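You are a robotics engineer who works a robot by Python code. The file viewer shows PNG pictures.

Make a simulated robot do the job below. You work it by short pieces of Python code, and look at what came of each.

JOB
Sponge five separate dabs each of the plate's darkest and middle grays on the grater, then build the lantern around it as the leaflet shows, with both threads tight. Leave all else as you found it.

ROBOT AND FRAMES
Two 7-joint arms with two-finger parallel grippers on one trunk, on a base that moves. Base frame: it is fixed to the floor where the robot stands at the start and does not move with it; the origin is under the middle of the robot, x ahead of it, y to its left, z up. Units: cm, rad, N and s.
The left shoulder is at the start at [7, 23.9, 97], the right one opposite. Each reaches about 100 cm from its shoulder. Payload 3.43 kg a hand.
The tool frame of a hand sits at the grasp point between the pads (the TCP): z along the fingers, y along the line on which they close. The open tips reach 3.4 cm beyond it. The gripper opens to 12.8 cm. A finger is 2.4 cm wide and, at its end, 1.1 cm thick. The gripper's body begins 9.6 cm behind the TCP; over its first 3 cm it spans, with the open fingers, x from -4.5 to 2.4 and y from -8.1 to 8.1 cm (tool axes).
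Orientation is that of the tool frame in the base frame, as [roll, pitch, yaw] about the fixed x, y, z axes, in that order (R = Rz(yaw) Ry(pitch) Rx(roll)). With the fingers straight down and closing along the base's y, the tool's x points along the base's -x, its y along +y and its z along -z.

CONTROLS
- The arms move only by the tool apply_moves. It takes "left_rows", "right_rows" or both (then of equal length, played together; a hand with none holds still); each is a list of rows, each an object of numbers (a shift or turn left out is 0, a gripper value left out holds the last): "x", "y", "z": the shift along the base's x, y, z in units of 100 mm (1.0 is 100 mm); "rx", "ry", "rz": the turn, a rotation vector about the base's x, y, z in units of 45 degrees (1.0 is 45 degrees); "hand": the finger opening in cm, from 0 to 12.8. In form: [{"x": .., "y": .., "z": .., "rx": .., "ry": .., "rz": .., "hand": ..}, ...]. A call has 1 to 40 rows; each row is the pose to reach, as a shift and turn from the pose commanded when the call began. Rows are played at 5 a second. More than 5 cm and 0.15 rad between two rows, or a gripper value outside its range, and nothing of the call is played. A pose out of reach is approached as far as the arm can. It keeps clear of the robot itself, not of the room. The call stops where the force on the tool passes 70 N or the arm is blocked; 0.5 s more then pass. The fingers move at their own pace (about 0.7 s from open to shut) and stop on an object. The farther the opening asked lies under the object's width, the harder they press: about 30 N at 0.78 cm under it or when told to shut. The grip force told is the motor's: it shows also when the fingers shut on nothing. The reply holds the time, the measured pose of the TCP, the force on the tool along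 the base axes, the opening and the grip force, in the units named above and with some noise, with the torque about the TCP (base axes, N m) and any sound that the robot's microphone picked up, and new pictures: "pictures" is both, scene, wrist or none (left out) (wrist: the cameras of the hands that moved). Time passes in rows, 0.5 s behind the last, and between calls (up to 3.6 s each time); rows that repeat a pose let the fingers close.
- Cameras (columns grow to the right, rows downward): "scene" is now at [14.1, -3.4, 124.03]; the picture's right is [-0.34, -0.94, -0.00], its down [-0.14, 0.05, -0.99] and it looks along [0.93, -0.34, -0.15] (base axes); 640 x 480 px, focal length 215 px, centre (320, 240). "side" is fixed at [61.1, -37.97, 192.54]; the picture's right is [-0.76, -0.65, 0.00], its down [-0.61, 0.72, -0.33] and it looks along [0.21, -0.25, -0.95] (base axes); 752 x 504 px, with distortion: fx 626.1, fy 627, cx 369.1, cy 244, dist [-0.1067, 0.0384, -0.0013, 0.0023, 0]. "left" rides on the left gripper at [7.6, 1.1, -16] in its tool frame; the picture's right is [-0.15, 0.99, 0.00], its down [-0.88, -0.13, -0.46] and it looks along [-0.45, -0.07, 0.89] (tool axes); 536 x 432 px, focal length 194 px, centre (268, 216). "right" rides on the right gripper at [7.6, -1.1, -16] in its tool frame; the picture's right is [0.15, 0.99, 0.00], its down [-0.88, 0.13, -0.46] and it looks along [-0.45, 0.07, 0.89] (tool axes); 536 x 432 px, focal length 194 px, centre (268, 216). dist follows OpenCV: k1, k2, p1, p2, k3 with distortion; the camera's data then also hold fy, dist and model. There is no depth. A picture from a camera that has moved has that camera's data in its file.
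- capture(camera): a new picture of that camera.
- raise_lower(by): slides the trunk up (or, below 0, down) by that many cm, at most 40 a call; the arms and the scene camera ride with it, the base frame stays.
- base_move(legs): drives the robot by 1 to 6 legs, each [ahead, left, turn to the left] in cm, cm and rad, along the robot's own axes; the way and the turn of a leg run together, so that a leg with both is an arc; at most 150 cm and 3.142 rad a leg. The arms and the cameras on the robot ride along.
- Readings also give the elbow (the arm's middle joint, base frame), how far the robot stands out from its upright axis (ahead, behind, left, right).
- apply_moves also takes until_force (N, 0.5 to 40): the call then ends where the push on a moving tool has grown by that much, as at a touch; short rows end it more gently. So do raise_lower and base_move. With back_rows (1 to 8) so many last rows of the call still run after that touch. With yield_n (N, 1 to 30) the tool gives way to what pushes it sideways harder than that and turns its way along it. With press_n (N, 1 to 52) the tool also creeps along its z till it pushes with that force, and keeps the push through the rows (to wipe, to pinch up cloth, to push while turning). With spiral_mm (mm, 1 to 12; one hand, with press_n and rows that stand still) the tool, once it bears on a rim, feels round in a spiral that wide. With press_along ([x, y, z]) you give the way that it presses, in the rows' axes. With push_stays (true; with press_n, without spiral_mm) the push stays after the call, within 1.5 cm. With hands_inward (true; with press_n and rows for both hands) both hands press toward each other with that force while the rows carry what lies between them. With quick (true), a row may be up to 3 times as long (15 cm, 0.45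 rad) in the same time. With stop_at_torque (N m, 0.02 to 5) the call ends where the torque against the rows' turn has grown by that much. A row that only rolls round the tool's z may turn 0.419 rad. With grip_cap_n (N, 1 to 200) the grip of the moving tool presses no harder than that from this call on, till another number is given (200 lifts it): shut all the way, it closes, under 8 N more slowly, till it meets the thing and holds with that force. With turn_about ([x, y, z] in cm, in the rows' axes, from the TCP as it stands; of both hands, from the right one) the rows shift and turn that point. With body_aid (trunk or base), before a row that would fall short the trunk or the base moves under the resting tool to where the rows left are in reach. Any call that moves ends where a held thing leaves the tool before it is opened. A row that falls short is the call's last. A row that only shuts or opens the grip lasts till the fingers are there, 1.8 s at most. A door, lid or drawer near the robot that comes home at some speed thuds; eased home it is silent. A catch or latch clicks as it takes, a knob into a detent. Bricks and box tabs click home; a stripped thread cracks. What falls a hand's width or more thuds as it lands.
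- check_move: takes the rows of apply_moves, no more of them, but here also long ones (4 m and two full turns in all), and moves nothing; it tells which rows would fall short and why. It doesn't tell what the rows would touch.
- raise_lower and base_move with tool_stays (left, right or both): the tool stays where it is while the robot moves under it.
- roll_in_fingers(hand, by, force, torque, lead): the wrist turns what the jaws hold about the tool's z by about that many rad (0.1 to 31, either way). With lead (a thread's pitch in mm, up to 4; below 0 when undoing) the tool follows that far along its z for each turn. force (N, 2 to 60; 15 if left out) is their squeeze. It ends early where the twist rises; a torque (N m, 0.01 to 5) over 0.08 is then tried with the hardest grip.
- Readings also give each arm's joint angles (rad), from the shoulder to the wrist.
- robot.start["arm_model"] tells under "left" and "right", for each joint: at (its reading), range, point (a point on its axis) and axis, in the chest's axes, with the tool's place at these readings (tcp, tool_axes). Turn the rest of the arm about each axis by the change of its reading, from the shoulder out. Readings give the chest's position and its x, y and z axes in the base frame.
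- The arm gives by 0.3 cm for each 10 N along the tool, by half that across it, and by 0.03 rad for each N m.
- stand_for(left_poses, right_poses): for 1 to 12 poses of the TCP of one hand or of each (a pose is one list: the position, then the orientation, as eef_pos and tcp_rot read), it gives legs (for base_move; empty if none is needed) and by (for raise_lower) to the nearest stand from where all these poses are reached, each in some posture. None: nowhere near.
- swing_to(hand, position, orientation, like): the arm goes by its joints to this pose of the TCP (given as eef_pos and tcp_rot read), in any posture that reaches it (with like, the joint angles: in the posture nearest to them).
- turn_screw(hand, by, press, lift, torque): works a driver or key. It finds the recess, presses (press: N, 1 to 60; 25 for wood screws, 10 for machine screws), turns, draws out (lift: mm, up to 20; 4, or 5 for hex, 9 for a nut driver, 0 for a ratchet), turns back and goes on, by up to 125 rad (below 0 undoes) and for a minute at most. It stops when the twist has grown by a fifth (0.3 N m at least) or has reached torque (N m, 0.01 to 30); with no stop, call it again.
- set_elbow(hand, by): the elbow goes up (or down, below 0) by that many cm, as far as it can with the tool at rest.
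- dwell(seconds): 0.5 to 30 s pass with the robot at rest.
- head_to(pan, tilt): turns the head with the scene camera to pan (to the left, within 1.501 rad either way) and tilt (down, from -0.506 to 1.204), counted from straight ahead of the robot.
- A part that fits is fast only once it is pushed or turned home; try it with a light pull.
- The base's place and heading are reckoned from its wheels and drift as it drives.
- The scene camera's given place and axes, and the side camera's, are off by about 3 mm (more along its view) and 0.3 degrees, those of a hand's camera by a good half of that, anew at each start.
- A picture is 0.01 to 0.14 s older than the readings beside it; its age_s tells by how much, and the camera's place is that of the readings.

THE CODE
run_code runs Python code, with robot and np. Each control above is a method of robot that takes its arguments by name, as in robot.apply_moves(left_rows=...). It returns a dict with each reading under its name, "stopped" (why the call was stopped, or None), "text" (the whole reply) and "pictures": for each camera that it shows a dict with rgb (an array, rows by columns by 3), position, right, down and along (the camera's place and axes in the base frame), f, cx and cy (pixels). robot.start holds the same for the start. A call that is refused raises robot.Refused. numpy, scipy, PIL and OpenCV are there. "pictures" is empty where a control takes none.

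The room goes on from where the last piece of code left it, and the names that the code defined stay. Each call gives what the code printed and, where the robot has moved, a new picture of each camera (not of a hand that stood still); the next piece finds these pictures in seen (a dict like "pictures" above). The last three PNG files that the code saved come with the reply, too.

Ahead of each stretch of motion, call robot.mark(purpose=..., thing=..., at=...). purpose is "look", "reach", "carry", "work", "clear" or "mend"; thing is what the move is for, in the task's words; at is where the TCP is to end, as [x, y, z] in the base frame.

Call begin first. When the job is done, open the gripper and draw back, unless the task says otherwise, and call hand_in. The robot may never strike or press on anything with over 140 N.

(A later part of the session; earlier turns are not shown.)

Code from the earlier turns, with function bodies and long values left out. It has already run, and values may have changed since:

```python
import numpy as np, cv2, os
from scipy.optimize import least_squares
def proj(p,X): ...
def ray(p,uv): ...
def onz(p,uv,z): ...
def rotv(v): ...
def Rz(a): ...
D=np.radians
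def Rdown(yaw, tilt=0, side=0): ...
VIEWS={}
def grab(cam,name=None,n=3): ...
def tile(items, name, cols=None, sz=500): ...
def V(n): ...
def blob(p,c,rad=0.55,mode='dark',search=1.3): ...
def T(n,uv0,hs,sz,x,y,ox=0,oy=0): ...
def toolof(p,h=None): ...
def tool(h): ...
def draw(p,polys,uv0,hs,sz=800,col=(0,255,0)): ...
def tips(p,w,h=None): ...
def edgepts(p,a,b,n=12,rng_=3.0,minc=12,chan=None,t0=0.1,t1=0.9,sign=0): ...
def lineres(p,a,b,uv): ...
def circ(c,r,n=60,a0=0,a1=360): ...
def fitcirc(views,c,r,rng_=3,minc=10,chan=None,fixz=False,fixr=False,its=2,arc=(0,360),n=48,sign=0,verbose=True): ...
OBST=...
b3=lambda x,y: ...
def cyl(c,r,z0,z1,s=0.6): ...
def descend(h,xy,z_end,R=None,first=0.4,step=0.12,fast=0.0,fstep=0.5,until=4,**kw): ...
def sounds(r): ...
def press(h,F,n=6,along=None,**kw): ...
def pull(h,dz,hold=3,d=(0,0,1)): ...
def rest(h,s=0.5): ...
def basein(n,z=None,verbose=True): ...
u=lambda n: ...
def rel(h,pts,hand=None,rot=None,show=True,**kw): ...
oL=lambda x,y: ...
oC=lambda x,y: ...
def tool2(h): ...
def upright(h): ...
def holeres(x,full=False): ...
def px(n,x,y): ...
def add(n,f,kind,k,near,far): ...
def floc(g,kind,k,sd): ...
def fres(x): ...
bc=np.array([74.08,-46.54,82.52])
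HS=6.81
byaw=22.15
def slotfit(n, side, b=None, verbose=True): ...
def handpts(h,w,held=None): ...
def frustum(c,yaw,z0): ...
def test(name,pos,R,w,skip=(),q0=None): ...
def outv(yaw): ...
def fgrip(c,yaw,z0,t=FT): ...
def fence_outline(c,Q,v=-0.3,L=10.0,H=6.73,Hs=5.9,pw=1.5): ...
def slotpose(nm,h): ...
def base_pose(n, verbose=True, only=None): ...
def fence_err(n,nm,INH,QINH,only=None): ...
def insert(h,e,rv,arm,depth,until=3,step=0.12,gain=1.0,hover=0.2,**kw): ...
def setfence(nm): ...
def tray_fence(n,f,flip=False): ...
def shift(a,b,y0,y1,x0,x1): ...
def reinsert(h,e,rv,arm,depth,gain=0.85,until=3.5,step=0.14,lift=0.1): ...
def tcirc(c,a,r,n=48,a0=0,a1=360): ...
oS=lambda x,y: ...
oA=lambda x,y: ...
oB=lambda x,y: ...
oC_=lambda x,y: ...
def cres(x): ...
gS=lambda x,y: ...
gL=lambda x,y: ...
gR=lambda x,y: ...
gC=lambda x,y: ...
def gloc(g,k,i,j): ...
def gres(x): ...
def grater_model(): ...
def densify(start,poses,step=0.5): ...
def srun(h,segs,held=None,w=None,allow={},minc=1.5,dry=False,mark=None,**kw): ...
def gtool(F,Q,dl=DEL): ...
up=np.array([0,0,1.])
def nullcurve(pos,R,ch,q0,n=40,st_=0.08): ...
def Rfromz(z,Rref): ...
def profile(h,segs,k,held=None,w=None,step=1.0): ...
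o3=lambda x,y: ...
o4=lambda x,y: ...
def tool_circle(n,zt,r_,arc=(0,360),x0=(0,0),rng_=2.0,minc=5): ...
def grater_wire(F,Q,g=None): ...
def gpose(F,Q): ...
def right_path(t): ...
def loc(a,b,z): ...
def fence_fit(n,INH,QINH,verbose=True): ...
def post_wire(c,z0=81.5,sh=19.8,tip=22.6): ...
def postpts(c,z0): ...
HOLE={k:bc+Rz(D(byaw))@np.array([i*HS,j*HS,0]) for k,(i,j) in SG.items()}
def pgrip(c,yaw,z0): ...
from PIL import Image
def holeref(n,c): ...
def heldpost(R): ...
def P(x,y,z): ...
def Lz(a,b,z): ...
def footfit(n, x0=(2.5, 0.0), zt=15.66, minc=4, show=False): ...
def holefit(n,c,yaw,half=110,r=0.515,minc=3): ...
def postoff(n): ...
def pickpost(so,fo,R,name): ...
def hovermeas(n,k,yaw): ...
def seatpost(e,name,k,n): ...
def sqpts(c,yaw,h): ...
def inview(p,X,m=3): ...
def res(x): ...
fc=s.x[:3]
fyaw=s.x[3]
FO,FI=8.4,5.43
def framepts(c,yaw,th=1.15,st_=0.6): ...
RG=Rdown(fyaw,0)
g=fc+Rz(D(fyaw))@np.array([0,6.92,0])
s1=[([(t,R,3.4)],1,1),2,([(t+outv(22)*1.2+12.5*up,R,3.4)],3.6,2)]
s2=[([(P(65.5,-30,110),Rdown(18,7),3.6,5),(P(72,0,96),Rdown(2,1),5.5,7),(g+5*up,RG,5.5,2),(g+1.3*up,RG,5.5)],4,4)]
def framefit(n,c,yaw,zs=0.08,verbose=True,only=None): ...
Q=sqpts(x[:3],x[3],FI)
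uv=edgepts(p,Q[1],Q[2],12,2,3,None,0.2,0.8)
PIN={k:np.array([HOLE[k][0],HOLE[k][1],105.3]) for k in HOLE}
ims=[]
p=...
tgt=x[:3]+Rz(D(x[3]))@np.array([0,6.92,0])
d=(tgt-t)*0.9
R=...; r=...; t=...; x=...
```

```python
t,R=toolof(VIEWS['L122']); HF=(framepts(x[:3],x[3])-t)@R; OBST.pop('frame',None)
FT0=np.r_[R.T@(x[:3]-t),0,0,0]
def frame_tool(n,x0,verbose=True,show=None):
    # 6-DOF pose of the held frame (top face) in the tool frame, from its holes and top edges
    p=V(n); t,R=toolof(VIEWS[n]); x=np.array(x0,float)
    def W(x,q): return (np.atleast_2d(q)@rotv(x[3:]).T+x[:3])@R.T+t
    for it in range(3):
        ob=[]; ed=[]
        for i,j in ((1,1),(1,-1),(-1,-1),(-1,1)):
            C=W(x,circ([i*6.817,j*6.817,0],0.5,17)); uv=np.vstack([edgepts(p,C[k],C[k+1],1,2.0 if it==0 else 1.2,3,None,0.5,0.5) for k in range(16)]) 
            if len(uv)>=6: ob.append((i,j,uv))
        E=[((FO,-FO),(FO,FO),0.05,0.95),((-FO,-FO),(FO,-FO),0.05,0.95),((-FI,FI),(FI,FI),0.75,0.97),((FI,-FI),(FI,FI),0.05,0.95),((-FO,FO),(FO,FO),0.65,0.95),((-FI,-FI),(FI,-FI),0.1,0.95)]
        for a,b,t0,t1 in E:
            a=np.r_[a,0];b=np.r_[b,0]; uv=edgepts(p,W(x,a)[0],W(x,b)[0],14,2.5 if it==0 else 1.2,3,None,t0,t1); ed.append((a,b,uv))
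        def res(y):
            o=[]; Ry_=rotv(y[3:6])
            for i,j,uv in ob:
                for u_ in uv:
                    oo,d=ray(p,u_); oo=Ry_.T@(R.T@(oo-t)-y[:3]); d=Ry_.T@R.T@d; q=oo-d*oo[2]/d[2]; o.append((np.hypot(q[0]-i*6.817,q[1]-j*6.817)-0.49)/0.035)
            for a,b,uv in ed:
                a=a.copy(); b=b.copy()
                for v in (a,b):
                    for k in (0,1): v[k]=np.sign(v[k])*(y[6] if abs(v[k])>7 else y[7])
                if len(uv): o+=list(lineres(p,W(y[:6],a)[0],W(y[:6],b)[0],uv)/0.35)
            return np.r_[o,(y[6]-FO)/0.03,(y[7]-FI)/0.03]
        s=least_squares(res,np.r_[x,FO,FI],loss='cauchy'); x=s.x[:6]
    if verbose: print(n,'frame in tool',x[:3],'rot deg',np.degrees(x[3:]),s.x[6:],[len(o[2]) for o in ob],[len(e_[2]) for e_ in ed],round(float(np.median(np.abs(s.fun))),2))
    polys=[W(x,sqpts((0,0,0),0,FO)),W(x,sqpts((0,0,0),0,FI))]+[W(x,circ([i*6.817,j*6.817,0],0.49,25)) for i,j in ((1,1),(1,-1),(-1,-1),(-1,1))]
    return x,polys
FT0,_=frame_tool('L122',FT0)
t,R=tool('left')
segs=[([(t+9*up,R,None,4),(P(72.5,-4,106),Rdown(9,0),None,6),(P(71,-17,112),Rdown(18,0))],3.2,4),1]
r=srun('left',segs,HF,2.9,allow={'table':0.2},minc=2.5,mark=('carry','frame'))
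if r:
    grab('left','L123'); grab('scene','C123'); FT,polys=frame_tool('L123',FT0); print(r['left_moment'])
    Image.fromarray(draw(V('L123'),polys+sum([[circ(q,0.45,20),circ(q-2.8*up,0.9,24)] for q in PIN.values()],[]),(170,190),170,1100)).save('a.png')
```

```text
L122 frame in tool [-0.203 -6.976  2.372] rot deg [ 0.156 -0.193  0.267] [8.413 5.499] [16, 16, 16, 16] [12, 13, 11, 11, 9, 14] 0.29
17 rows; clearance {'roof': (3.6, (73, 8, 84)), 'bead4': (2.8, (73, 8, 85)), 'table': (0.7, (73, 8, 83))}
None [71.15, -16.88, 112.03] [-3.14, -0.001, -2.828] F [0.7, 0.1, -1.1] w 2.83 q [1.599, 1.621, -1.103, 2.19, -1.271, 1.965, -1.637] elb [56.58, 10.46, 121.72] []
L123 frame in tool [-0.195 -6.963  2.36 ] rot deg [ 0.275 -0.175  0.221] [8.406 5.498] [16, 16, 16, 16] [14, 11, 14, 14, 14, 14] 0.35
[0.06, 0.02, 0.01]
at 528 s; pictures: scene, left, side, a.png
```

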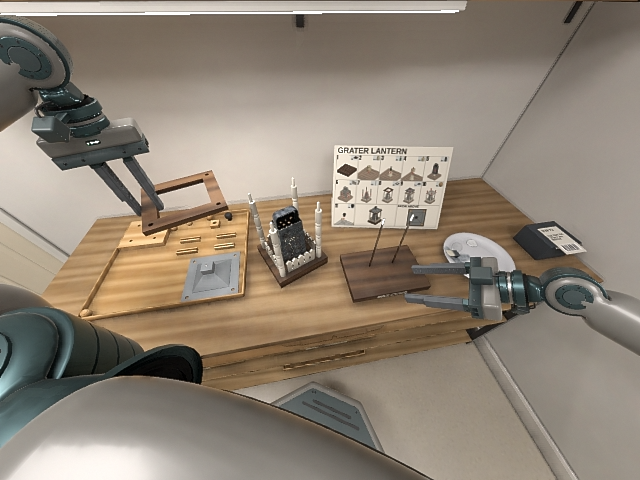

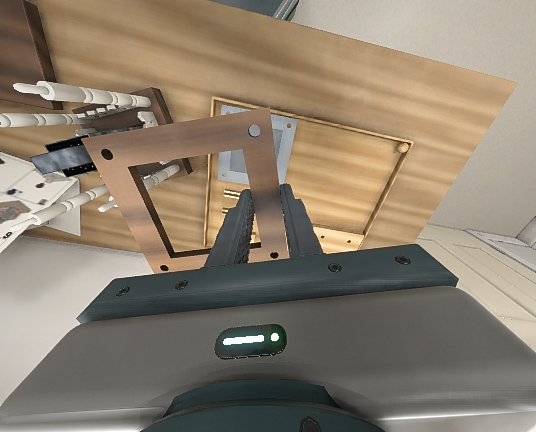

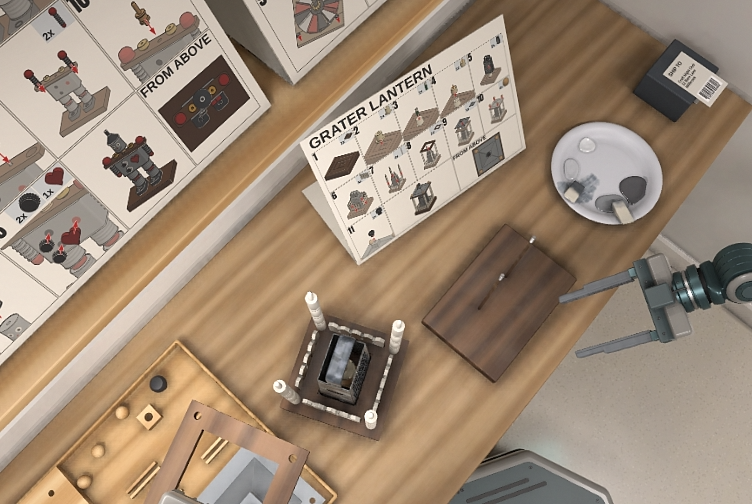

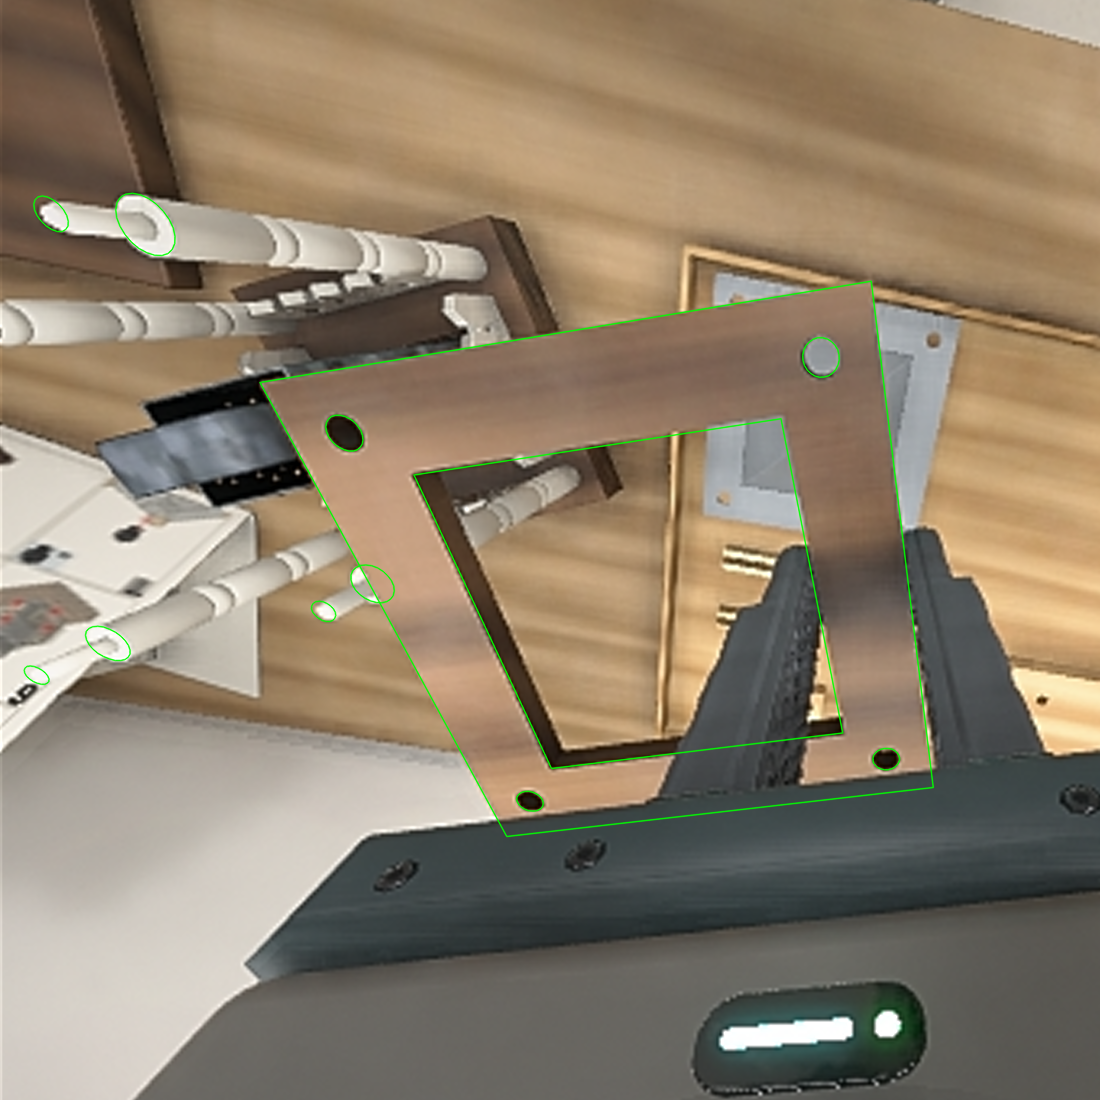

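```python
FI=5.5
Rt=Rdown(byaw+0.24,0); tt=np.array([bc[0],bc[1],105.3+0.9+1.15])-Rt@FT[:3]; print(tt)
segs=[([(tt+2.2*up+np.array([0,1.5,0]),Rt,None,2.5),(tt,Rt)],3.0,4),1]
for k in ('p_bN','p_bL','p_bR','p_bF','shelf'): profile('left',segs,k,HF,2.9,step=3)
r=srun('left',segs,HF,2.9,allow={k:0.7 for k in ('p_bN','p_bL','p_bR','p_bF')},minc=2.5,mark=('carry','frame'))
if r:
    grab('left','L124',n=5); grab('scene','C124',n=5); grab('side','S124',n=6); FT,polys=frame_tool('L124',FT); t,R=toolof(VIEWS['L124']); print(t,t+R@FT[:3])
    wires=sum([[circ(q,0.45,20),circ(q-2.8*up,0.9,24),circ(q-22.8*up,0.9,24)] for q in PIN.values()],[])
    Image.fromarray(draw(V('L124'),wires,(190,190),115,1150)).save('a.png')
    Image.fromarray(tile([(V('S124'),proj(V('S124'),bc+23*up),100),(V('C124'),proj(V('C124'),bc+23*up),60)],None,2,800)).save('b.png')
```

```text
[ 71.247 -40.176 109.71 ]
p_bN [8.8, 7.6, 6.1, 4.7, 4.1, 3.6, 3.3, 3.1, 3.0, 2.4, 1.4, 0.8, 0.8]
p_bL [6.3, 5.2, 3.9, 3.2, 3.2, 3.5, 3.3, 3.1, 3.1, 2.5, 1.4, 0.9, 0.9]
p_bR [20.5, 19.2, 17.2, 14.5, 11.9, 9.3, 6.8, 4.6, 3.2, 2.5, 1.4, 0.9, 0.9]
p_bF [19.1, 17.9, 16.0, 13.5, 11.1, 8.8, 6.5, 4.5, 3.2, 2.5, 1.5, 0.9, 0.9]
shelf [8.0, 8.0, 8.0, 8.0, 7.9, 7.9, 7.8, 7.8, 7.8, 7.7, 7.7, 7.8, 7.8]
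13 rows; clearance {'p_bL': (0.9, (71, -40, 110)), 'p_bN': (0.8, (71, -40, 110)), 'p_bF': (0.9, (71, -40, 110)), 'p_bR': (0.9, (71, -40, 110))}
None [70.99, -40.35, 109.85] [3.141, -0.002, -2.747] F [-0.3, -0.2, -1.0] w 2.83 q [1.696, 1.054, -1.311, 2.161, -1.307, 1.836, -1.035] elb [71.92, -7.91, 124.03] []
L124 frame in tool [-0.199 -6.973  2.356] rot deg [ 0.157 -0.168  0.213] [8.41  5.493] [13, 16, 16, 16] [13, 13, 14, 14, 13, 14] 0.32
[ 70.937 -40.208 109.775] [ 73.787 -46.572 107.41 ]
at 531 s; pictures: scene, left, side, a.png, b.png
```

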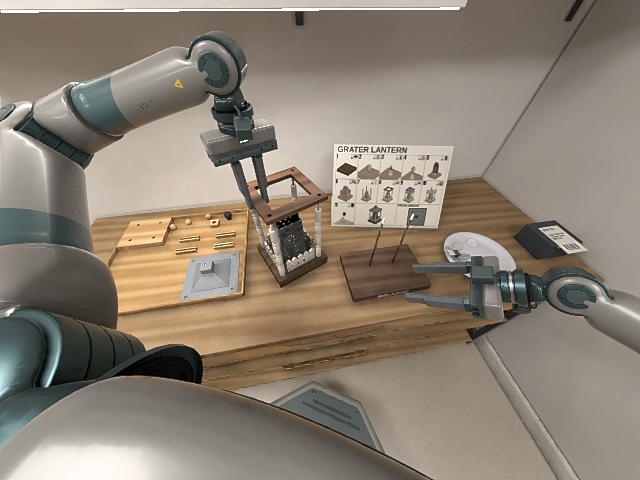

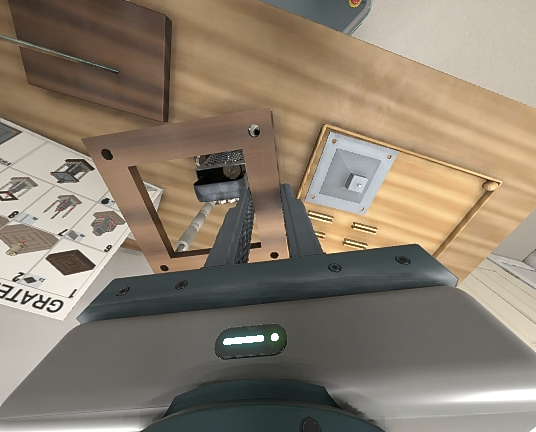

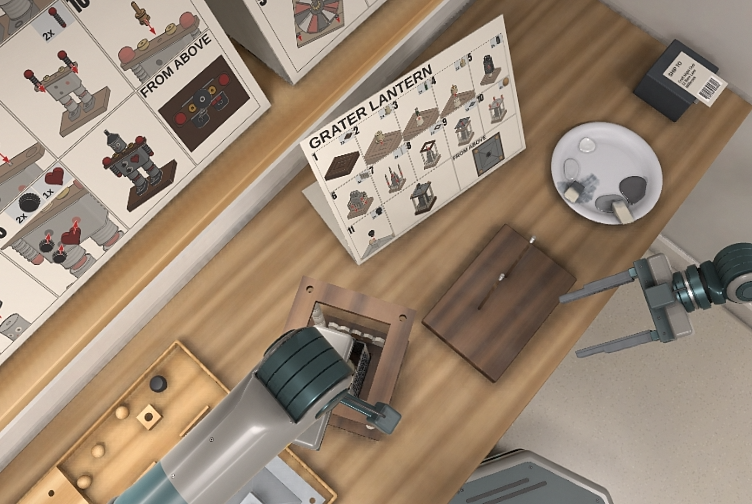

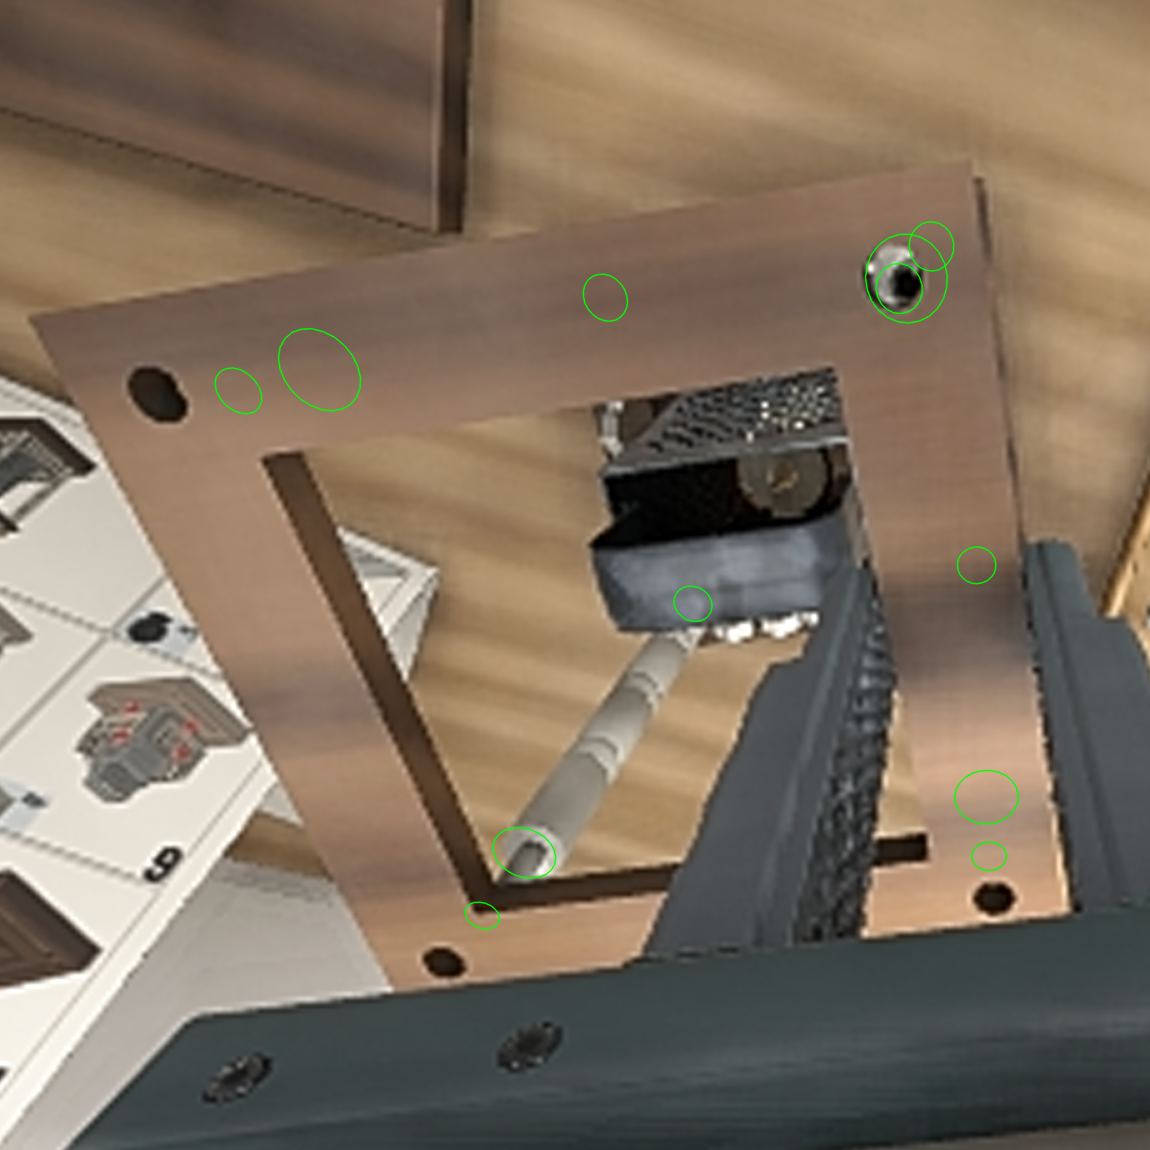

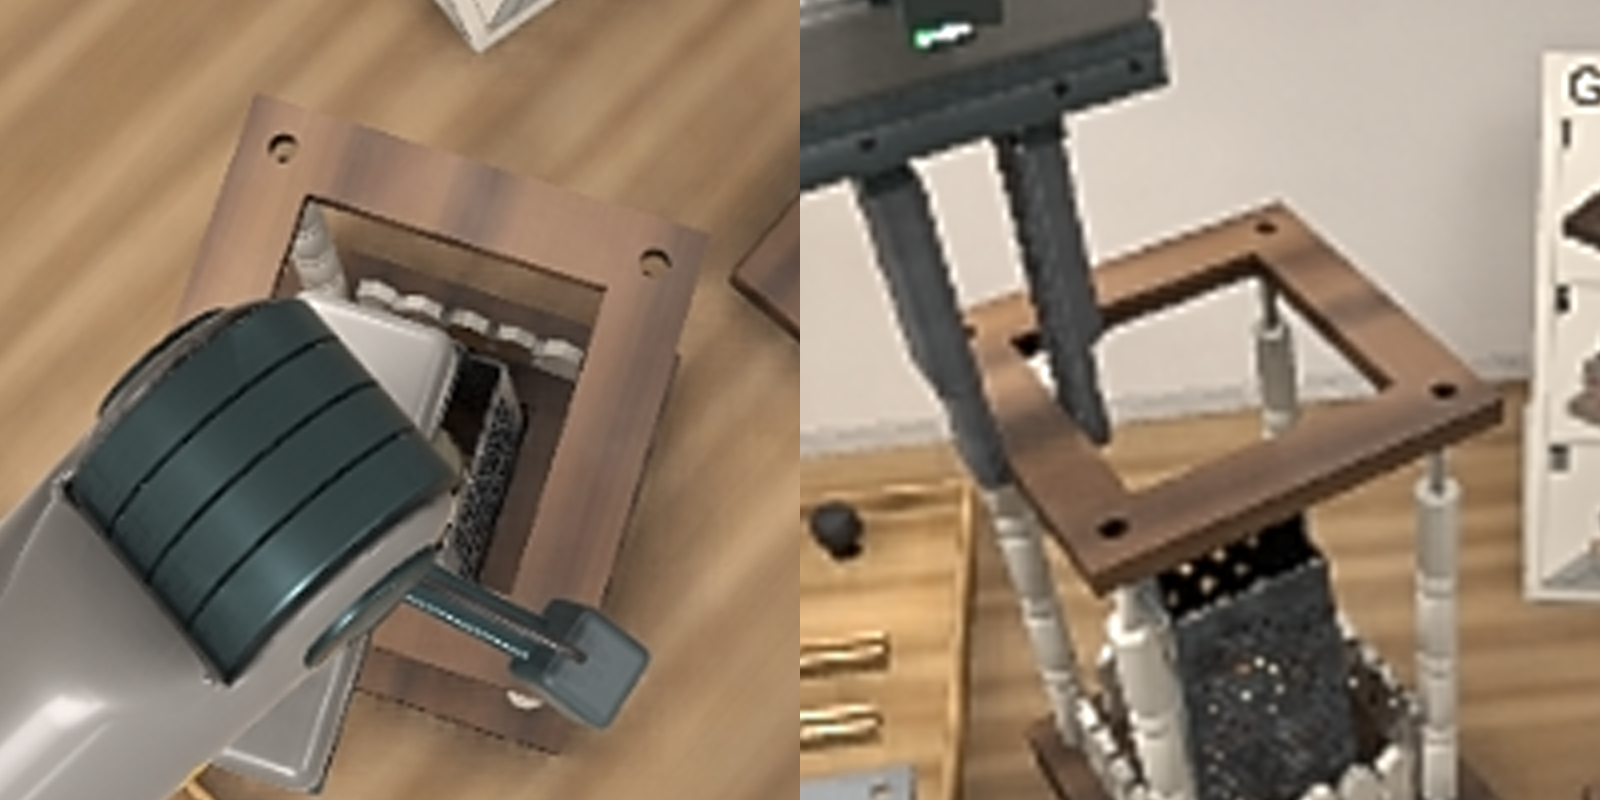

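```python
t,R=toolof(VIEWS['L124']); p=V('L124')
def fholes(FT,t,R):
    H=[(np.array([i*6.817,j*6.817,0])@rotv(FT[3:]).T+FT[:3])@R.T+t for i,j in ((1,1),(1,-1),(-1,-1),(-1,1))]
    return {k:min(H,key=lambda h_:np.hypot(*(h_-HOLE[k])[:2])) for k in HOLE}
FH=fholes(FT,t,R); print('holes',FH)
tipN=onz(*T('L124',(190,190),115,1150,906,284),105.3); x1=fitcirc([p],tipN,0.27,rng_=1.2,minc=3,fixz=True); print('bN tip',tipN,x1,'e',x1[:2]-FH['bN'][:2])
x2=fitcirc([p],onz(*T('L124',(190,190),115,1150,533,857),102.5),0.9,rng_=1.5,minc=3,fixz=True,fixr=True); print('bF shoulder',x2,'e',x2[:2]-FH['bF'][:2])
SH={k:fitcirc([V('S121')],PIN[k]-2.8*up,0.9,rng_=2,minc=3,fixz=True,verbose=False,arc=(0,360))  for k in PIN}; print('side shoulders',SH)
s=V('S124'); SHo={k:fitcirc([s],FH[k],0.5,rng_=1.5,minc=3,fixz=True,verbose=False,its=3) for k in ('bF','bR')}; print('side holes',SHo)
for k in SHo: print(k,'side e',SH[k][:2]-SHo[k][:2])
a=draw(p,[circ(FH['bN'],0.49),circ(x1[:3],x1[3])],proj(p,FH['bN']),12,500); b=draw(p,[circ(x2[:3],0.9)],proj(p,x2[:3]),14,500)
c=[draw(s,[circ(SHo[k][:3],SHo[k][3]),circ(np.r_[SH[k][:2],105.3],0.3)],proj(s,FH[k]),10,500) for k in SHo]
d=[draw(V('S121'),[circ(SH[k][:3],SH[k][3])],proj(V('S121'),SH[k][:3]),12,500) for k in SH]
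Image.fromarray(np.vstack([np.hstack([a,b]+c),np.hstack(d)])).save('a.png')
```

```text
holes {'bF': array([ 82.682, -50.29 , 107.428]), 'bL': array([ 77.505, -37.677, 107.407]), 'bN': array([ 64.892, -42.854, 107.392]), 'bR': array([ 70.069, -55.467, 107.414])}
[ 65.049 -42.688 105.3     0.297] [48] 0.13363156497759715
bN tip [ 65.095 -42.681 105.3  ] [ 65.049 -42.688 105.3     0.297] e [0.158 0.165]
[ 82.857 -50.019 102.5     0.9  ] [40] 0.14920839260008498
bF shoulder [ 82.857 -50.019 102.5     0.9  ] e [0.175 0.271]
side shoulders {'bF': array([ 82.921, -50.199, 102.5  ,   0.902]), 'bL': array([ 77.811, -37.632, 102.5  ,   0.917]), 'bN': array([ 65.202, -42.83 , 102.5  ,   0.902]), 'bR': array([ 70.364, -55.316, 102.5  ,   0.897])}
side holes {'bF': array([ 82.74 , -50.419, 107.428,   0.518]), 'bR': array([ 70.131, -55.606, 107.414,   0.532])}
bF side e [0.181 0.22 ]
bR side e [0.233 0.291]
at 531 s; pictures: a.png
```

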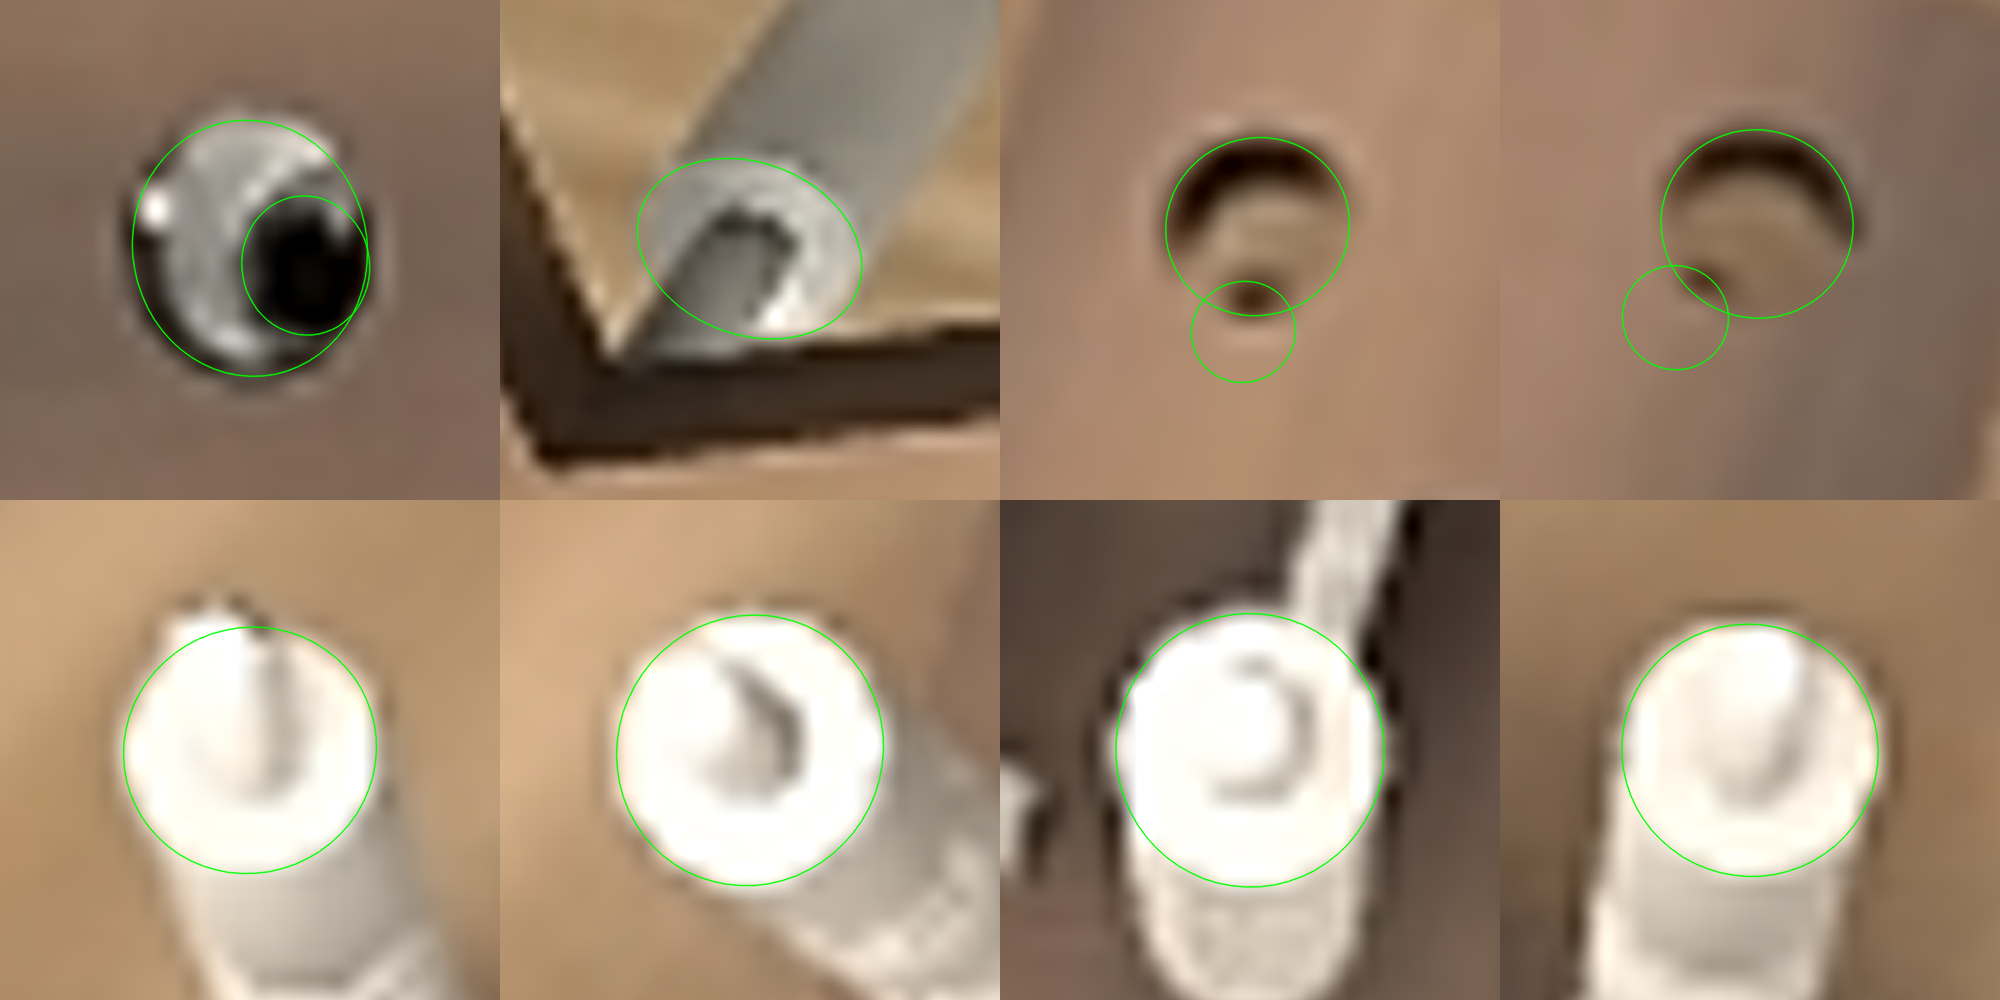

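```python
t0,R0=tool('left'); print(t0)
assert np.linalg.norm(t0-toolof(VIEWS['L124'])[0])<0.4
robot.mark(purpose='work',thing='frame onto the post pins',at=[71.2,-40.0,106.0])
d=np.array([0.19,0.22,0])*0.9
zs=[-0.35,-0.65,-0.8,-0.92,-1.04,-1.16,-1.3,-1.45,-1.65,-1.9,-2.2,-2.5,-2.8,-3.1,-3.35,-3.55,-3.7,-3.85,-4.0,-4.15,-4.3]
r=rel('left',[d+z*up for z in zs],until_force=3.5); print(r['stopped'])
grab('left','L125',n=5); grab('scene','C125',n=5); grab('side','S125',n=6); FT2,polys=frame_tool('L125',FT); t,R=toolof(VIEWS['L125']); print(t,'frame top centre',t+R@FT2[:3],'down',t0[2]-t[2])
Image.fromarray(draw(V('L125'),[],(190,190),115,1000)).save('a.png')
Image.fromarray(tile([(V('S125'),proj(V('S125'),bc+23*up),100),(V('C125'),proj(V('C125'),bc+21*up),60)],None,2,800)).save('b.png')
```

```text
[ 70.937 -40.208 109.775]
rows 21 stopped in row 20 (left hand): the force | pos [71.22, -40.12, 106.03] [3.139, -0.004, -2.747] F [-0.4, 0.2, -0.2] M [0.06, 0.04, -0.03] w 2.83 g 27.8 []
stopped in row 20 (left hand): the force on the tool changed by as much as was asked; the commanded pose now lies on the row's line, as far along as the tool got
L125 frame in tool [-0.184 -6.942  2.188] rot deg [-0.818 -0.749  0.059] [8.394 5.487] [11, 12, 10, 14] [12, 13, 14, 13, 6, 14] 0.69
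[ 71.325 -40.077 106.076] frame top centre [ 74.161 -46.412 103.878] down 3.698872528430016
at 535 s; pictures: scene, left, side, a.png, b.png
```

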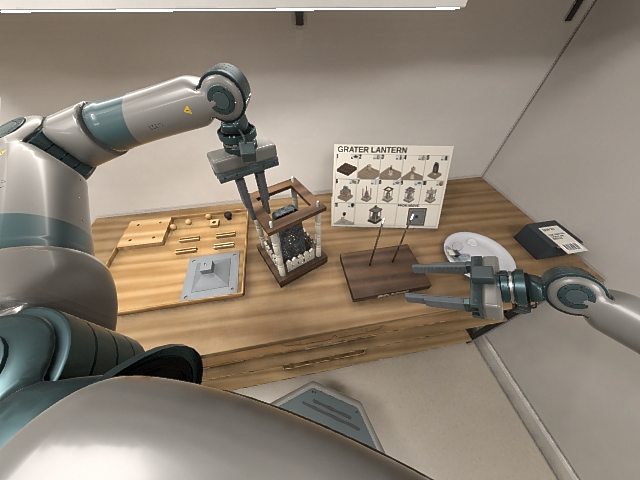

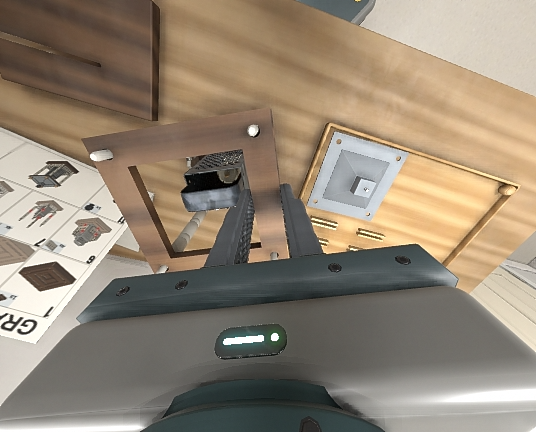

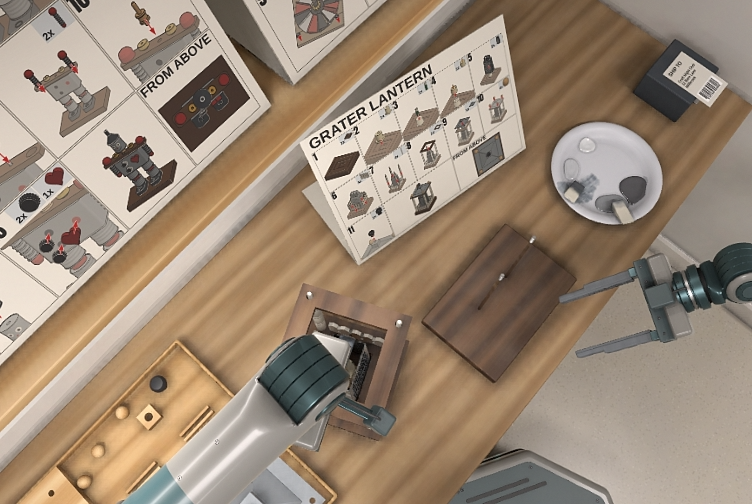

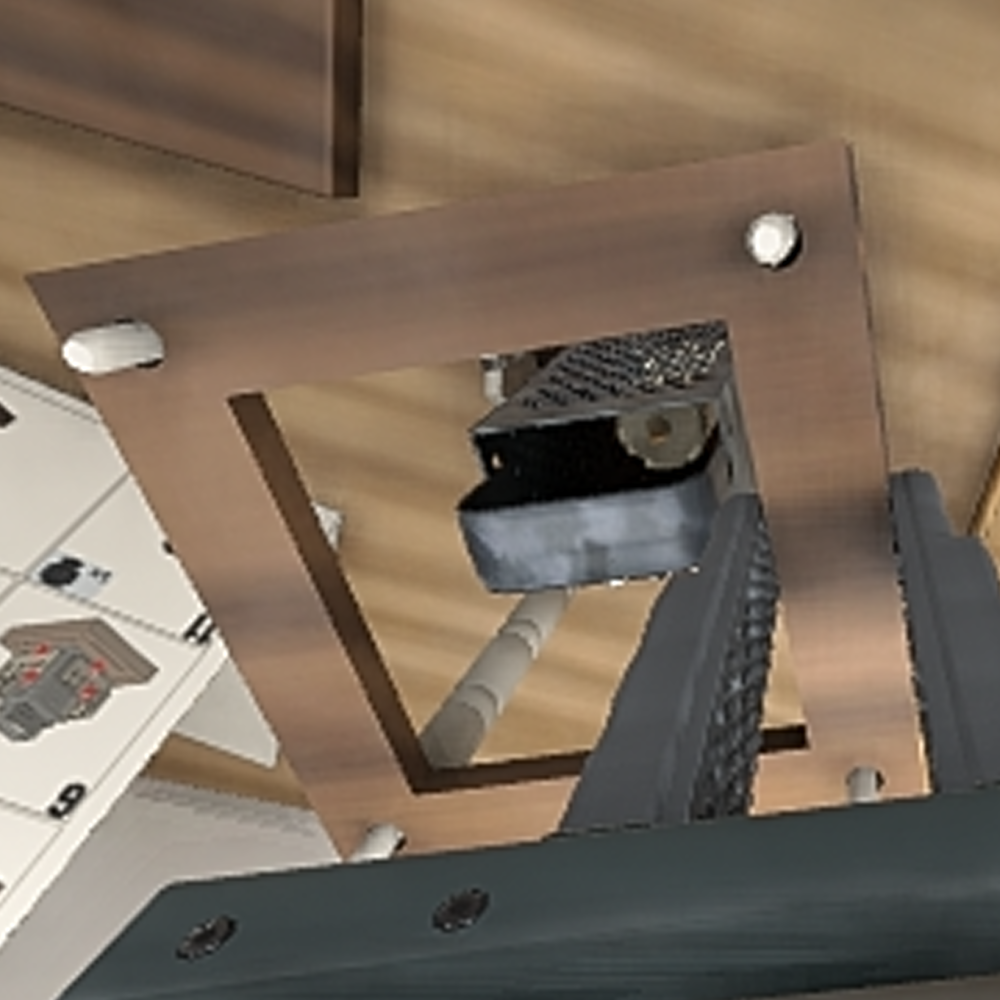

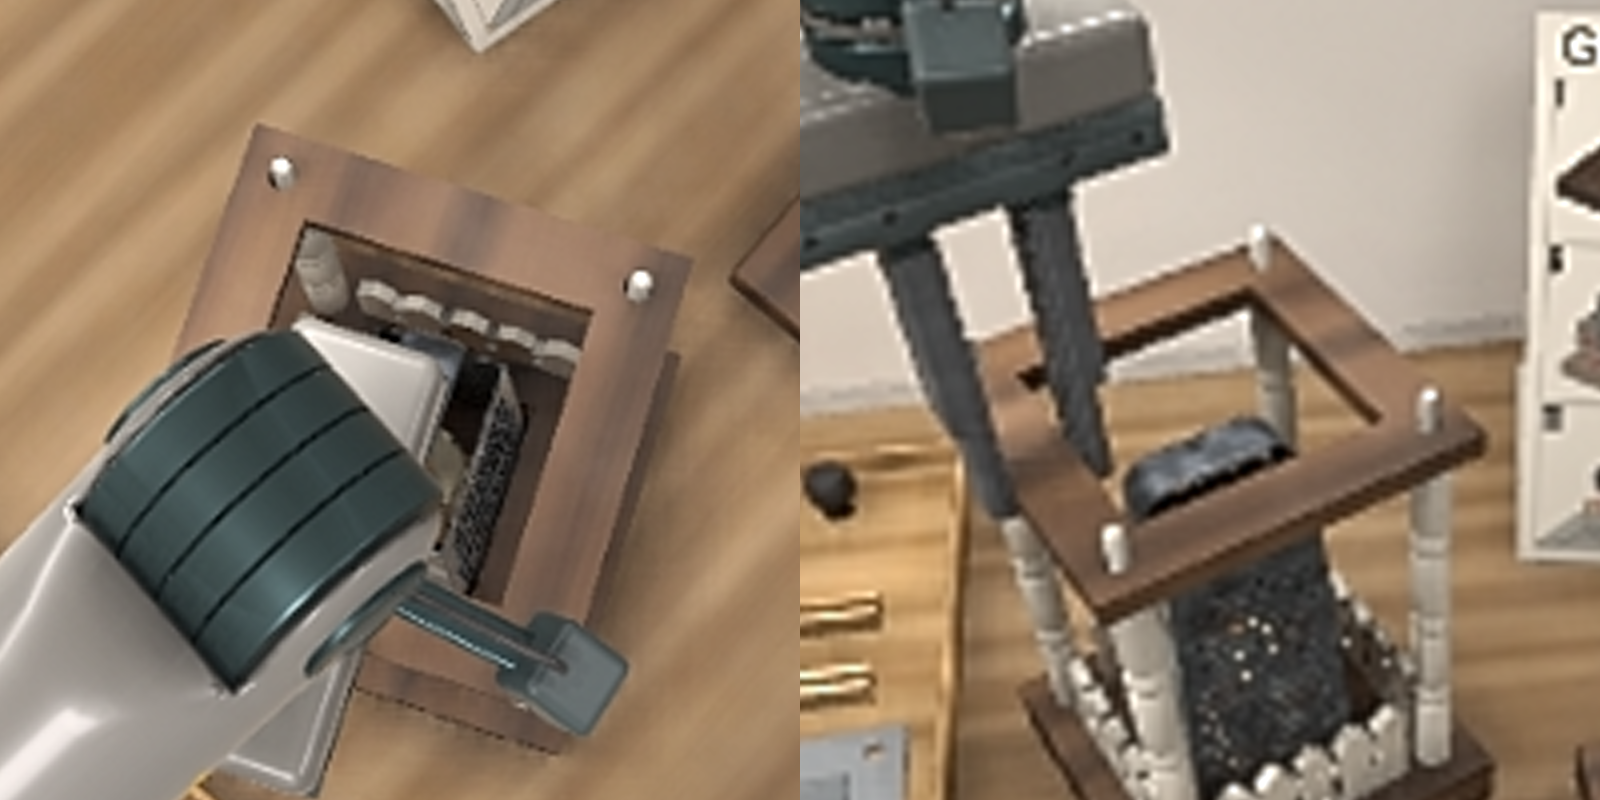

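```python
rc=np.array([71.66,-19.98,80.0]); ryaw=-0.1
obs=[]
for n in ('L115','L116','L119','L120','L121','L122','L124','L125','L102','S121'):
    p=V(n)
    for i,j in ((1,1),(1,-1),(-1,-1),(-1,1)):
        X=rc+Rz(D(ryaw))@np.array([i*HS,j*HS,0])
        if not inview(p,X,8): continue
        b=blob(p,X,0.5,'blue',0.7)
        if b is not None and b[1]>25 and 0.4<b[2]<0.62: obs.append((n,i,j,b[0],b[2]))
print([(o[0],o[1],o[2],round(float(o[4]),2)) for o in obs])
names=sorted(set(o[0] for o in obs))
def res(x):
    o=[]
    for n,i,j,uv,r_ in obs:
        k=names.index(n); o.append((proj(V(n),x[:3]+Rz(D(x[3]))@np.array([i*x[4],j*x[4],0])+x[5+3*k:8+3*k])-uv)/0.25)
    o.append(x[5:]/0.09); return np.concatenate(o)
s=least_squares(res,np.r_[rc,ryaw,HS,np.zeros(3*len(names))],loss='soft_l1'); print(s.x[:5],np.median(np.abs(s.fun)))
rc=s.x[:3].copy(); ryaw=s.x[3]; roff={n:s.x[5+3*k:8+3*k] for k,n in enumerate(names)}
def roofwire(c,yaw,RO=8.4,PB=5.5,CH=1.65,z1=3.0,z2=5.2,z3=6.1):
    c=np.array(c); A=sqpts(c+z1*up,yaw,CH); B=sqpts(c+z2*up,yaw,CH); C=sqpts(c,yaw,PB)
    return [sqpts(c,yaw,RO),C,A,B,circ(c+z2*up,0.35,16),circ(c+z3*up,0.35,16)]+[np.array([C[i],A[i],B[i]]) for i in range(4)]+[circ(q,0.5,20) for q in sqpts(c,yaw,HS)[:4]]
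ims=[draw(V(n),roofwire(rc+roff[n],ryaw),proj(V(n),rc+2*up),hs,700) for n,hs in (('L116',85),('L120',65),('L125',60))]
ims2=[draw(V(n),roofwire(rc+roff[n],ryaw),proj(V(n),rc+4*up),hs,700) for n,hs in (('L116',32),('L120',22),('L125',20))]
Image.fromarray(np.vstack([np.hstack(ims),np.hstack(ims2)])).save('a.png')
```

```text
[('L115', 1, 1, 0.52), ('L115', 1, -1, 0.51), ('L115', -1, -1, 0.51), ('L116', 1, 1, 0.5), ('L116', 1, -1, 0.51), ('L116', -1, -1, 0.51), ('L119', 1, 1, 0.43), ('L119', 1, -1, 0.47), ('L119', -1, -1, 0.51), ('L119', -1, 1, 0.49), ('L120', 1, 1, 0.42), ('L120', 1, -1, 0.46), ('L120', -1, -1, 0.51), ('L120', -1, 1, 0.47), ('L121', 1, 1, 0.41), ('L121', 1, -1, 0.44), ('L121', -1, 1, 0.5), ('L122', 1, 1, 0.42), ('L122', 1, -1, 0.46), ('L122', -1, 1, 0.49), ('L124', 1, 1, 0.45), ('L124', 1, -1, 0.56), ('L124', -1, -1, 0.52), ('L124', -1, 1, 0.51), ('L125', 1, 1, 0.43), ('L125', 1, -1, 0.55), ('L125', -1, -1, 0.52), ('L125', -1, 1, 0.52), ('L102', 1, 1, 0.51), ('L102', -1, 1, 0.51), ('S121', 1, -1, 0.52)]
[ 71.493 -19.948  79.994  -0.227   6.811] 0.395596507527216
at 535 s; pictures: none, as the robot has not moved
```

```python
import os
print(os.getcwd(), [(f,os.path.getsize(f)) for f in os.listdir('.') if f.endswith('.png')][:20])
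Image.fromarray(np.vstack([np.hstack(ims),np.hstack(ims2)])).resize((1500,1000),Image.LANCZOS).save('roof1.png')
```

```text
/workdir/runs/start0 [('a.png', 1948366), ('c.png', 1125785), ('b.png', 951047)]
at 535 s; pictures: roof1.png
```

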